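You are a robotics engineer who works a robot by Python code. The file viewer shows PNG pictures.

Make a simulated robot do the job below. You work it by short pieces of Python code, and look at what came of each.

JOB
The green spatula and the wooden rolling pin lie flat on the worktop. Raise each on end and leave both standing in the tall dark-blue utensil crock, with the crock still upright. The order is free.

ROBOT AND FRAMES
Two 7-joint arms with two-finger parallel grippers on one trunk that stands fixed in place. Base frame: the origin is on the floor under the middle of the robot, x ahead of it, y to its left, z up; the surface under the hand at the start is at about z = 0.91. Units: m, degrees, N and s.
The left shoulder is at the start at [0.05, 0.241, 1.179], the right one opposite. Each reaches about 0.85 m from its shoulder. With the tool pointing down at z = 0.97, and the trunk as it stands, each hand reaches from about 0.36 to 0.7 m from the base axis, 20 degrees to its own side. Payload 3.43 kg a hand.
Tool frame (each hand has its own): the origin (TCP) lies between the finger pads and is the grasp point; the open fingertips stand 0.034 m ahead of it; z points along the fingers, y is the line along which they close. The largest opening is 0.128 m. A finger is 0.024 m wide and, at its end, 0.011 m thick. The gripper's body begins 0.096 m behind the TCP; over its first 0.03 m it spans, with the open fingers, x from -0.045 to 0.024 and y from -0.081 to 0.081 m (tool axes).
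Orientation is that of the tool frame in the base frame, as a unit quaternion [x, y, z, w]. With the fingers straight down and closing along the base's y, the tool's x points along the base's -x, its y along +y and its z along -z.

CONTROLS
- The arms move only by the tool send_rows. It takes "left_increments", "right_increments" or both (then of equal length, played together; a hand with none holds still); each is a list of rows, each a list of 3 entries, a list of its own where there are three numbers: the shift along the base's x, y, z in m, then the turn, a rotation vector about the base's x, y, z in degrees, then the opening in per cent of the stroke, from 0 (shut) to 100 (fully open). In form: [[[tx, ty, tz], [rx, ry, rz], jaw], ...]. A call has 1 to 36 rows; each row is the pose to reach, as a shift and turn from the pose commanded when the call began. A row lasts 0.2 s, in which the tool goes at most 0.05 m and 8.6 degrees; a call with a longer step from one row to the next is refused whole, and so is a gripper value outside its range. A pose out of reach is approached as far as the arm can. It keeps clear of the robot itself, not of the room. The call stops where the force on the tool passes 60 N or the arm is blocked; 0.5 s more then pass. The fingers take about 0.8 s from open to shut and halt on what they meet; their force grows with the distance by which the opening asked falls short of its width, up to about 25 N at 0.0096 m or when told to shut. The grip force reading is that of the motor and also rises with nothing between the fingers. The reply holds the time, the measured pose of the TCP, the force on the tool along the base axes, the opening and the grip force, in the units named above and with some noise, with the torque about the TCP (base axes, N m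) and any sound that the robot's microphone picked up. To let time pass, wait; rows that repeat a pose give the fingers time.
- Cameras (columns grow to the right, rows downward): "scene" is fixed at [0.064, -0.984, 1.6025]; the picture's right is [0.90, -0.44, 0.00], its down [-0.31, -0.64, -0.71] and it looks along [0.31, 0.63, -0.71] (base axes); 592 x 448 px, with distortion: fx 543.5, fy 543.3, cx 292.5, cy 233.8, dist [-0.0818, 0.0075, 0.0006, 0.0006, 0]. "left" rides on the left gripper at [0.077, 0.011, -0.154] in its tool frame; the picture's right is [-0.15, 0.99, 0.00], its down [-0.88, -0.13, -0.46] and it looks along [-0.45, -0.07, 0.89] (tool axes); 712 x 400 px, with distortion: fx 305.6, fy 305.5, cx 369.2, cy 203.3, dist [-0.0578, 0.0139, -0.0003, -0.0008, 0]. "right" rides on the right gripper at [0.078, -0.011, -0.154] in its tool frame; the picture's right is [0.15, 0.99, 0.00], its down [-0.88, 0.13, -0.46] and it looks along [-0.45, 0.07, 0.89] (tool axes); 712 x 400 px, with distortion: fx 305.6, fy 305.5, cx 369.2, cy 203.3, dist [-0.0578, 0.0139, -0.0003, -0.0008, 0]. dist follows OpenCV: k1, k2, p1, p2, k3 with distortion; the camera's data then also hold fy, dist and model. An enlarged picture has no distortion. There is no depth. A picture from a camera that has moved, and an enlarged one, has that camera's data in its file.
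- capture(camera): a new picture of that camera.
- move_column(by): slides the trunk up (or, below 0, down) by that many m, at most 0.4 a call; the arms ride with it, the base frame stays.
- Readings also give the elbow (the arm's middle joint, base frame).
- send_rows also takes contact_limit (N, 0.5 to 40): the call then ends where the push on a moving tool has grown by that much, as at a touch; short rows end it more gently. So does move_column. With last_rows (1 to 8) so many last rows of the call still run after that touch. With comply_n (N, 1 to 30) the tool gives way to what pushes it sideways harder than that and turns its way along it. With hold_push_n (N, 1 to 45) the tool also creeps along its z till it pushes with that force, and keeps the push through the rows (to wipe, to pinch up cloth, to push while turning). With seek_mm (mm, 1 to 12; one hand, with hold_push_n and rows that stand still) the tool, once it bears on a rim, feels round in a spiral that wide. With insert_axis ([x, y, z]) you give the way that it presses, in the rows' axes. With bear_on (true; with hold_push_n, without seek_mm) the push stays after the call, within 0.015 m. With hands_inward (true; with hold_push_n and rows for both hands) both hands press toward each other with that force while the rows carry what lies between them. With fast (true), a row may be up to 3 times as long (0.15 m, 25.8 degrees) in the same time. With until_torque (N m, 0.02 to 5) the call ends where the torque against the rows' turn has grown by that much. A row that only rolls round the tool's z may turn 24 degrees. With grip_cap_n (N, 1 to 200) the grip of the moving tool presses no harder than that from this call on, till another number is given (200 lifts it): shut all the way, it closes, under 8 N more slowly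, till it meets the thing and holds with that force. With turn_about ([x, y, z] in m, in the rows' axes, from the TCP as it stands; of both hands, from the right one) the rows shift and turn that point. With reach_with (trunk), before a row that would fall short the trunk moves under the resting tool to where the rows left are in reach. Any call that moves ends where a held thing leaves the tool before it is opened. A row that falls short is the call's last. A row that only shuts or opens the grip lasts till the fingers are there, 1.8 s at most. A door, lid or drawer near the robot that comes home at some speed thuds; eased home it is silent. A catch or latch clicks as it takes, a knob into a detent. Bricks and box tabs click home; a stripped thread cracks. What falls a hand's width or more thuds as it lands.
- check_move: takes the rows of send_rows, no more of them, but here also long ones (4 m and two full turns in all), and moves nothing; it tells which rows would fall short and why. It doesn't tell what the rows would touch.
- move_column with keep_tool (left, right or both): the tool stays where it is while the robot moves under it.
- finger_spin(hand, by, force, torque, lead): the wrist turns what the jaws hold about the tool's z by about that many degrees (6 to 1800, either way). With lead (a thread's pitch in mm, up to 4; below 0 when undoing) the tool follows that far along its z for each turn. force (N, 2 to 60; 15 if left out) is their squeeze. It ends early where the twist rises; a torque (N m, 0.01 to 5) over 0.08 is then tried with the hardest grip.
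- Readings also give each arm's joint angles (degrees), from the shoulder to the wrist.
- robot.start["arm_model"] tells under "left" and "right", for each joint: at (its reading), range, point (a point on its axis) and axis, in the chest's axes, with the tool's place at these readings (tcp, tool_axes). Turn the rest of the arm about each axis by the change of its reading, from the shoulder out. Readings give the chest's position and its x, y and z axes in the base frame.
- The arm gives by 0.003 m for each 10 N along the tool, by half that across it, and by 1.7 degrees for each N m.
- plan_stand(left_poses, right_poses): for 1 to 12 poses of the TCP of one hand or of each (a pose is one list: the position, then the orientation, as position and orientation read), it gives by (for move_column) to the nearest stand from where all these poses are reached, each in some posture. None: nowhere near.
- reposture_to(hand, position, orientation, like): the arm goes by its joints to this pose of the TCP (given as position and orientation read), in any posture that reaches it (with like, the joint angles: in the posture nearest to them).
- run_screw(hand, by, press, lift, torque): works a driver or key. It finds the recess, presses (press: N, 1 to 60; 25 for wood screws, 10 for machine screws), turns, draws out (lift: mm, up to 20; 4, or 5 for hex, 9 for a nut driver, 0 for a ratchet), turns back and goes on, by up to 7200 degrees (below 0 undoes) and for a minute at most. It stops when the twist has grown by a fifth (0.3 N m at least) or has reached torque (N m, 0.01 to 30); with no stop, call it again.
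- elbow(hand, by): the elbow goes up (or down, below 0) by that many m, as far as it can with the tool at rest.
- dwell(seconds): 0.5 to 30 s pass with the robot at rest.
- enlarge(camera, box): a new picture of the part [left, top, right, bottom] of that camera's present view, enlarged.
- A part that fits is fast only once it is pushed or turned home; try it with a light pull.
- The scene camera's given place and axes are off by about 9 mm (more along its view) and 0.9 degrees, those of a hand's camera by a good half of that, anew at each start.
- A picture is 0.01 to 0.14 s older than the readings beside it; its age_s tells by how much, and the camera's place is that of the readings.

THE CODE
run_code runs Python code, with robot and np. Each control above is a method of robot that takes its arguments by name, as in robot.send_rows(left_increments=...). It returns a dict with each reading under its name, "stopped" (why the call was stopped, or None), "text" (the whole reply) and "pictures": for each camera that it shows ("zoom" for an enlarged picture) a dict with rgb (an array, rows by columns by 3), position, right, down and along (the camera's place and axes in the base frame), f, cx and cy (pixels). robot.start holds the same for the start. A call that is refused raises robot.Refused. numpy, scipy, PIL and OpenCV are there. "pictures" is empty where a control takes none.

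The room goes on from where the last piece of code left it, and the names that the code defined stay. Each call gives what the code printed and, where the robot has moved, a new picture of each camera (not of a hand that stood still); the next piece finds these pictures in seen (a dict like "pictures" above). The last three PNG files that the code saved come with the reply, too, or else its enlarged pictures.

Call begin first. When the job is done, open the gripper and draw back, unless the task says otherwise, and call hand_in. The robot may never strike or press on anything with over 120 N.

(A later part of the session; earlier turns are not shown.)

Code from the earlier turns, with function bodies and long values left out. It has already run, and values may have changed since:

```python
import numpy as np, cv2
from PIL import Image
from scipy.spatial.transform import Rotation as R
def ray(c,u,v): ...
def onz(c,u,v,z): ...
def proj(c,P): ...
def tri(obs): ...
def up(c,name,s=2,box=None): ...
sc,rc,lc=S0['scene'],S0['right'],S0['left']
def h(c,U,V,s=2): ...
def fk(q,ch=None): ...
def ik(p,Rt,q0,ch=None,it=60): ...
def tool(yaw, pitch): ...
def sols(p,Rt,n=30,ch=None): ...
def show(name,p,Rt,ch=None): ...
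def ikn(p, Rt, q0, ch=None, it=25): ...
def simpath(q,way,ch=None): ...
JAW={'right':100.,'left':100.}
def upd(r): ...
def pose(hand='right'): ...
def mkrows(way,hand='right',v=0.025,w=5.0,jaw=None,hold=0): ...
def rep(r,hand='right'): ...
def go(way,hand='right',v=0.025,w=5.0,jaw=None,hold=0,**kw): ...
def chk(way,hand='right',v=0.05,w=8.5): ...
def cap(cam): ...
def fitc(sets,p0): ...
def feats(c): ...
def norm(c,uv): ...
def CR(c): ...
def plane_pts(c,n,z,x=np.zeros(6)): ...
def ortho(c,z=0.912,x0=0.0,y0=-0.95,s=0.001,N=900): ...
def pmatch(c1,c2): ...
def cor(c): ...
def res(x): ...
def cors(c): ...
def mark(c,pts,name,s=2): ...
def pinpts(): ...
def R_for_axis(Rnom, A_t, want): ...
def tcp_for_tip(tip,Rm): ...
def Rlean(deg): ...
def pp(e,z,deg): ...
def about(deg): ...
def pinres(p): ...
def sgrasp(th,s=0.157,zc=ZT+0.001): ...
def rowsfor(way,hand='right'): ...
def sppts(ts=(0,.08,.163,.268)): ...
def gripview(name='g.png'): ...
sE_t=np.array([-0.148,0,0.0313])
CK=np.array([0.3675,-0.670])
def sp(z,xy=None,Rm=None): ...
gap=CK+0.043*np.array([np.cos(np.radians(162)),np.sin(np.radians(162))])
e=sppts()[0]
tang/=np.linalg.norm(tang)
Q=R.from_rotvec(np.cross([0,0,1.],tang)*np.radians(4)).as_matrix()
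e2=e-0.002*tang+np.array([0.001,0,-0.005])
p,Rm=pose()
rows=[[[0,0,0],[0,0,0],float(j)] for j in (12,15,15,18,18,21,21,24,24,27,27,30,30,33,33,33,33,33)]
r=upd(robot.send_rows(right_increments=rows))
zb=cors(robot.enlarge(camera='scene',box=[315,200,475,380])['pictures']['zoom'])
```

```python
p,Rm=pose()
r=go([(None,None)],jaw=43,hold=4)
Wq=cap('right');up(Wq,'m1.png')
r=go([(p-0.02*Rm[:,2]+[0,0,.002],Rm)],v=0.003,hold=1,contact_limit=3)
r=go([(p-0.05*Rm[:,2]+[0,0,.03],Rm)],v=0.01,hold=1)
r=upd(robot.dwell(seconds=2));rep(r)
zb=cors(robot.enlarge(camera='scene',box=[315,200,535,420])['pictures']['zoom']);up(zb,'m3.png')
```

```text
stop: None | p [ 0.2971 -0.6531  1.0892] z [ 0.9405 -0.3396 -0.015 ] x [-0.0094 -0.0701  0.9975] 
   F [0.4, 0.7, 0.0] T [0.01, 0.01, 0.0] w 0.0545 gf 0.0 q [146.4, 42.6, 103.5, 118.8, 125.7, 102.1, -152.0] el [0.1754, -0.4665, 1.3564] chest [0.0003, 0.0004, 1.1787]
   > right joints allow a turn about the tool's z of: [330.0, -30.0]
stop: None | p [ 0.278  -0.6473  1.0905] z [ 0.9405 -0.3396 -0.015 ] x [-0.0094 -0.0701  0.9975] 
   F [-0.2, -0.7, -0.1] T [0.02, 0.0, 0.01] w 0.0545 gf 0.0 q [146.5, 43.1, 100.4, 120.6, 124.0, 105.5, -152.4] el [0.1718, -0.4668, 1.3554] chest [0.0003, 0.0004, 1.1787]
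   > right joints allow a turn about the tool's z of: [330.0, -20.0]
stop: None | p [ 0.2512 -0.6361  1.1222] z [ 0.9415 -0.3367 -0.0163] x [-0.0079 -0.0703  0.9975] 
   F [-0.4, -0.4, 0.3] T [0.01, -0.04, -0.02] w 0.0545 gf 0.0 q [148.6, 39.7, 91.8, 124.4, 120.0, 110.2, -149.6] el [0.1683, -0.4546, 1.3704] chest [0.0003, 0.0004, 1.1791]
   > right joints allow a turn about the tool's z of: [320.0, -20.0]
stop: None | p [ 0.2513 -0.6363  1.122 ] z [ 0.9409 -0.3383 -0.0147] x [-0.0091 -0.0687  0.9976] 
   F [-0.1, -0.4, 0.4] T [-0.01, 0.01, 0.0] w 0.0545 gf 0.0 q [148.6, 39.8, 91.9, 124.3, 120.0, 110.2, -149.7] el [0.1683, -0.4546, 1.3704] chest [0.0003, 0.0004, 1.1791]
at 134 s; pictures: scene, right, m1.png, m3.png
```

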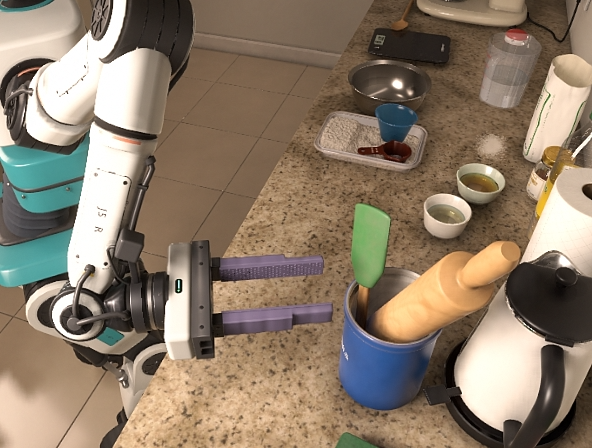

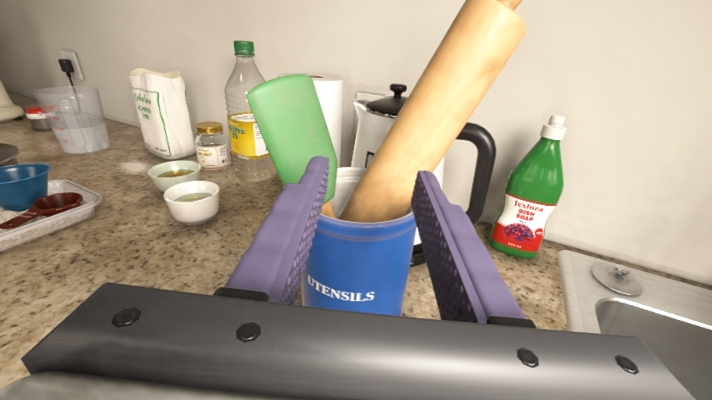

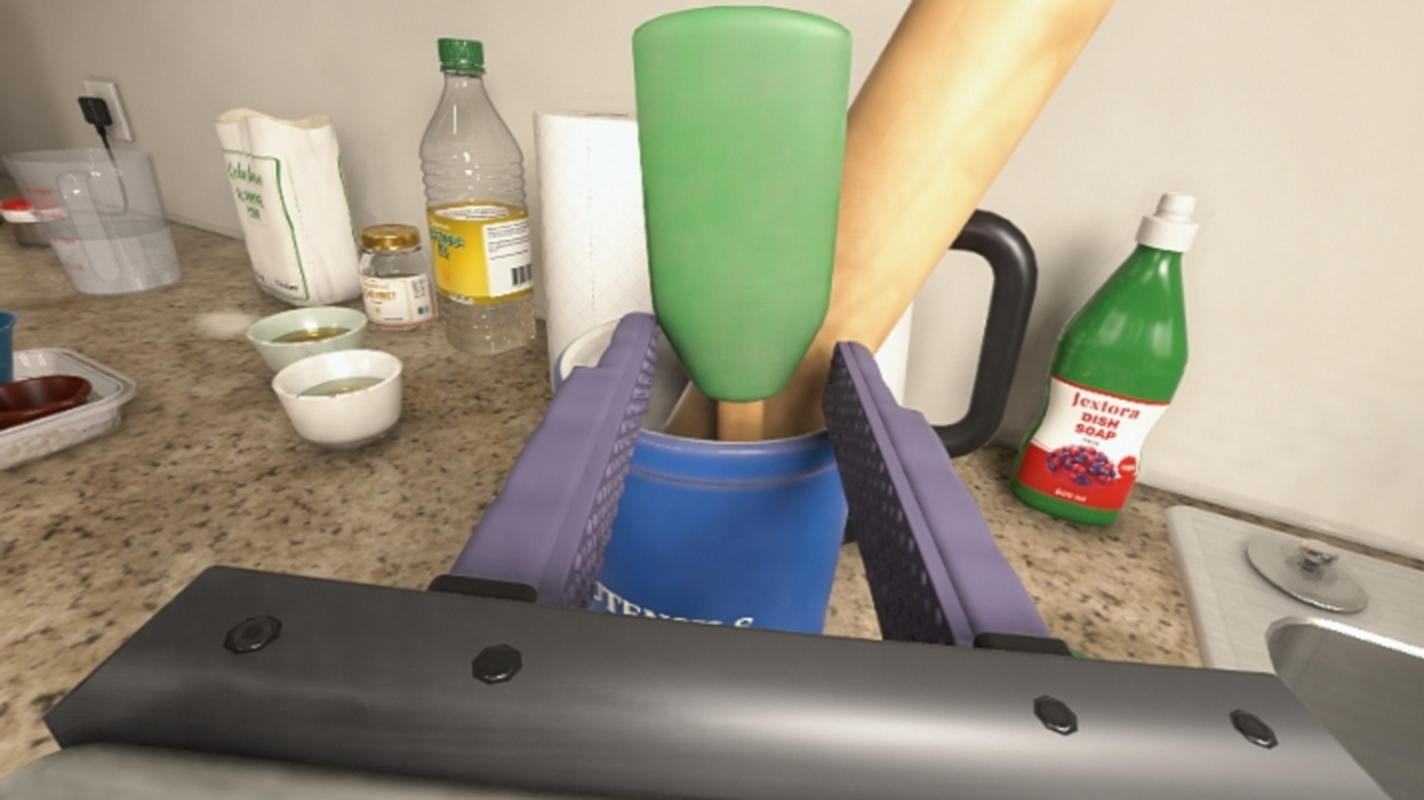

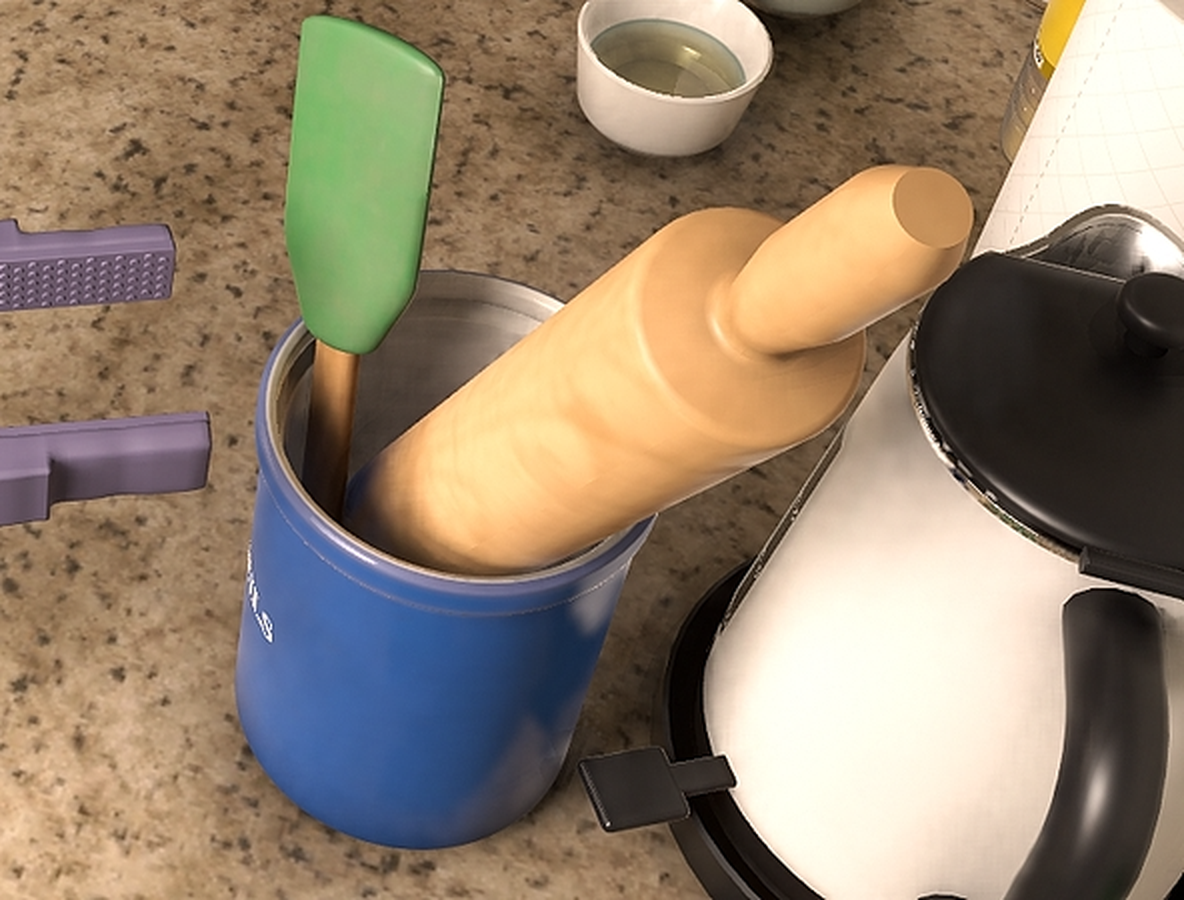

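```python
E1=cor(cap('right'));Es1=cors(cap('scene'))
way=[([.23,-.57,1.20],tool(-25,20)),([.25,-.52,1.22],tool(-55,50))]
r=chk(way,v=0.02,w=4)
if 'every row is in reach' in r['text']:
    r=go(way,v=0.02,w=4,jaw=100,hold=2)
E2=cor(cap('right'));Ea=cap('scene')
r=upd(robot.dwell(seconds=10));rep(r)
E3=cor(cap('right'));Eb=cap('scene')
up(E3,'e3.png');up(Eb,'eb.png')
def gd(a,b):
    a=cv2.GaussianBlur(a.astype(np.float32),(0,0),1);b=cv2.GaussianBlur(b.astype(np.float32),(0,0),1);b*=a.mean()/b.mean()
    return np.clip(np.abs(a-b)*4,0,255).astype(np.uint8)
Image.fromarray(np.hstack([gd(sc['rgb'],Eb['rgb']),gd(Ea['rgb'],Eb['rgb'])])).save('d.png')
```

```text
17 every row is in reach
stop: None | p [ 0.2482 -0.5191  1.2194] z [ 0.37   -0.5274 -0.7649] x [ 0.4325 -0.6309  0.6442] 
   F [-0.9, -0.4, 0.5] T [-0.01, -0.04, 0.01] w 0.1274 gf 0.1 q [109.4, -15.7, 49.1, 130.7, 82.0, 94.7, -66.7] el [0.3321, -0.1734, 1.2935] chest [0.0002, 0.0004, 1.1791]
   > right joints allow a turn about the tool's z of: [240.0, -70.0]
stop: None | p [ 0.2483 -0.5192  1.2194] z [ 0.3706 -0.5272 -0.7647] x [ 0.4338 -0.6297  0.6444] 
   F [0.0, -1.1, -0.3] T [-0.01, 0.01, -0.01] w 0.1274 gf 0.0 q [109.5, -15.7, 49.1, 130.7, 82.1, 94.7, -66.8] el [0.3334, -0.1711, 1.294] chest [0.0003, 0.0004, 1.1791]
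at 148 s; pictures: scene, right, e3.png, eb.png, d.png
```

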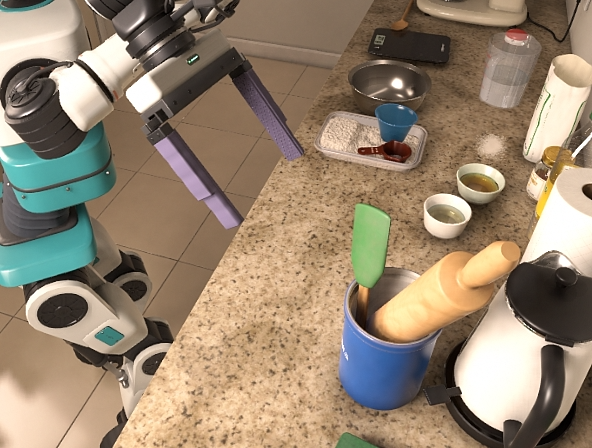

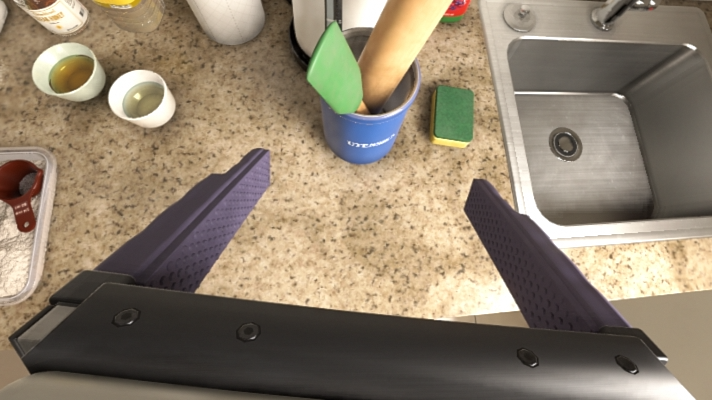

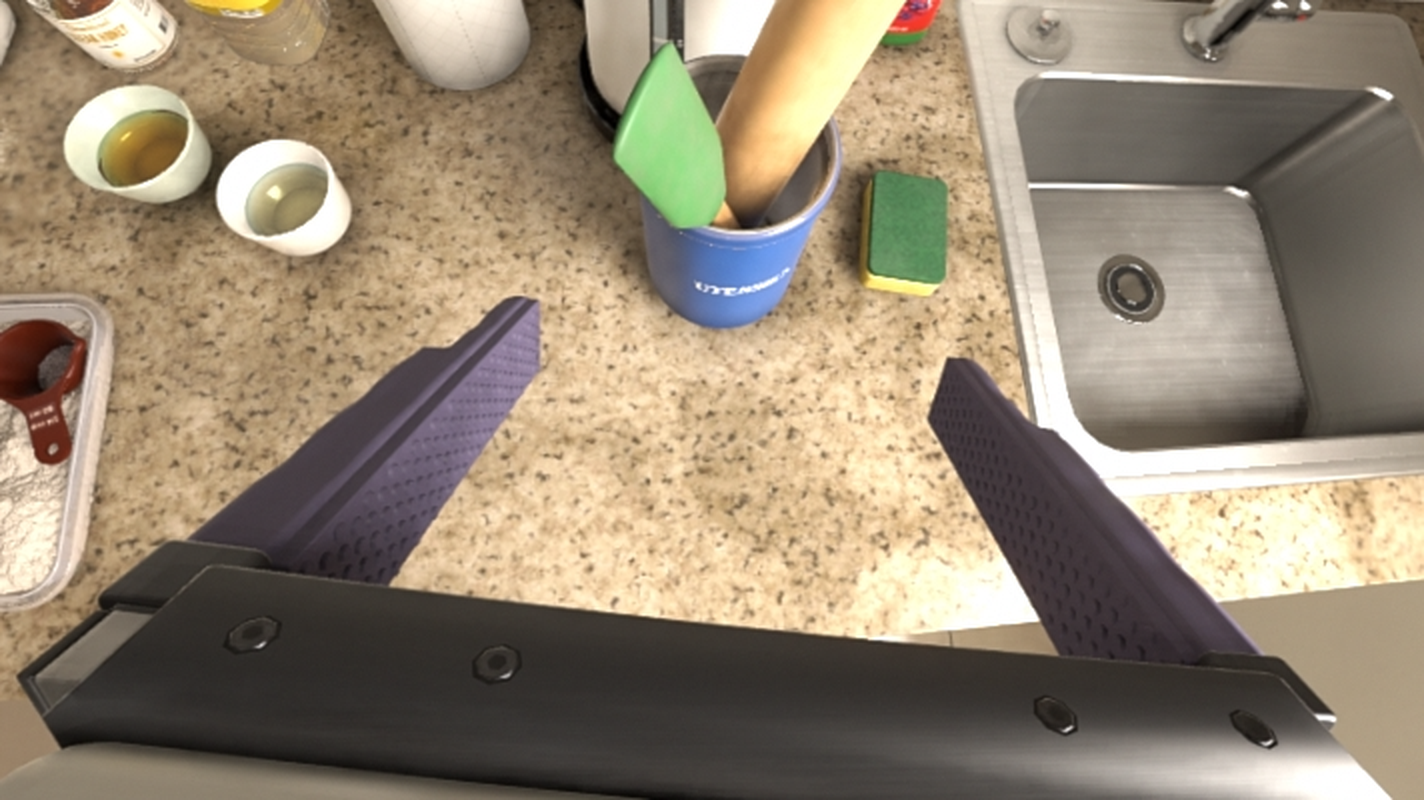

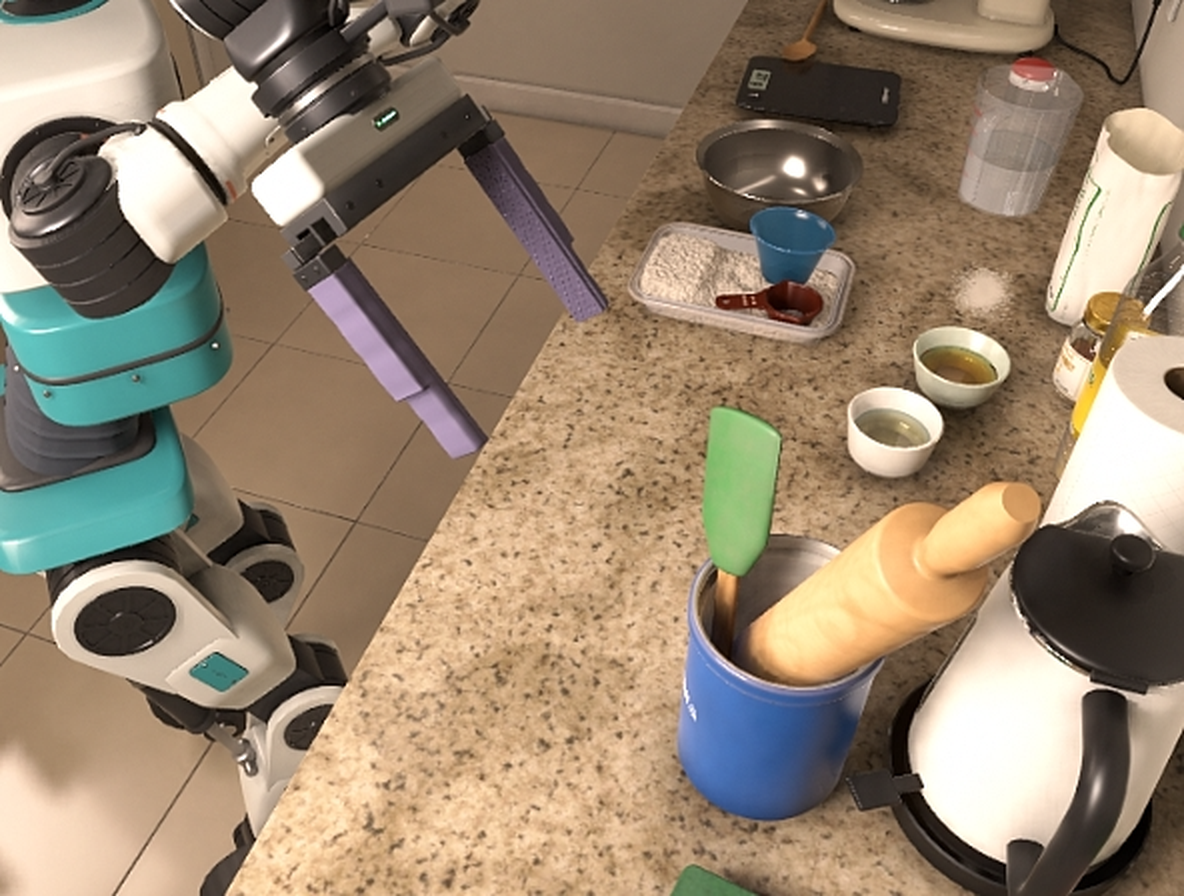

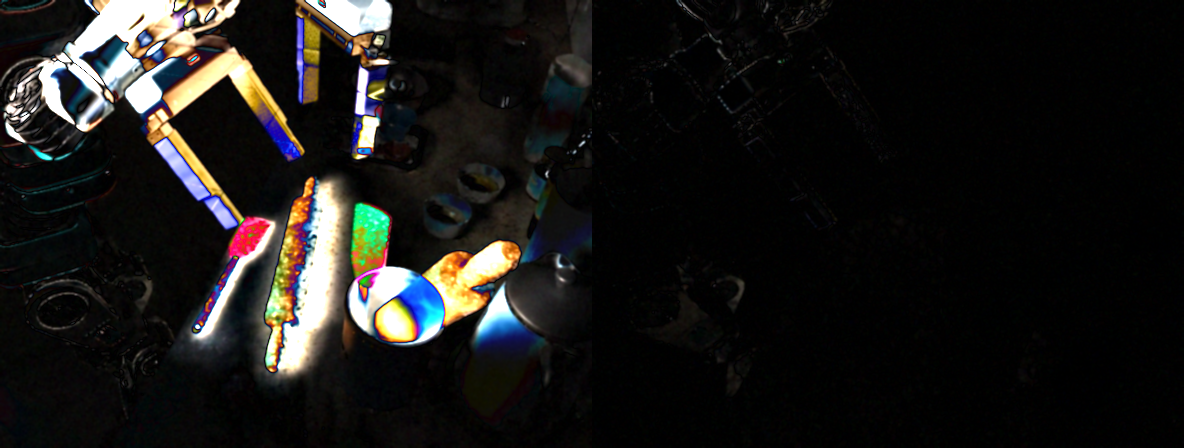

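```python
Sb=cors(Eb)
t1=tri([h(Sb,713,408),h(E3,614,152),(E1,247,94)]);t2=tri([h(Sb,781,433),h(E3,671,42),(E1,311,76)]);print(t1,t2)
j=tri([h(Sb,729,573),h(E3,716,212),(E1,326,204)]);print(j)
top=(t1[0]+t2[0])/2;ax=top-j[0];print(np.linalg.norm(ax));ax/=np.linalg.norm(ax);print('lean',np.degrees(np.arccos(ax[2])),'end',j[0]-0.164*ax,'r',np.linalg.norm((j[0]-0.164*ax)[:2]-CK))
```

```text
(array([ 0.3613, -0.5751,  1.1609]), [0.0018, 0.0001, 0.0018]) (array([ 0.3749, -0.6234,  1.1734]), [0.0032, 0.0012, 0.0027])
(array([ 0.3473, -0.6292,  1.0702]), [0.003, 0.0033, 0.0033])
0.10353766250986755
lean 20.586401675014976 end [ 0.3144 -0.6765  0.9167] r 0.05352990690774269
at 148 s; pictures: none, as the robot has not moved
```

Request:
hand_in()

```text
Handed in.
```

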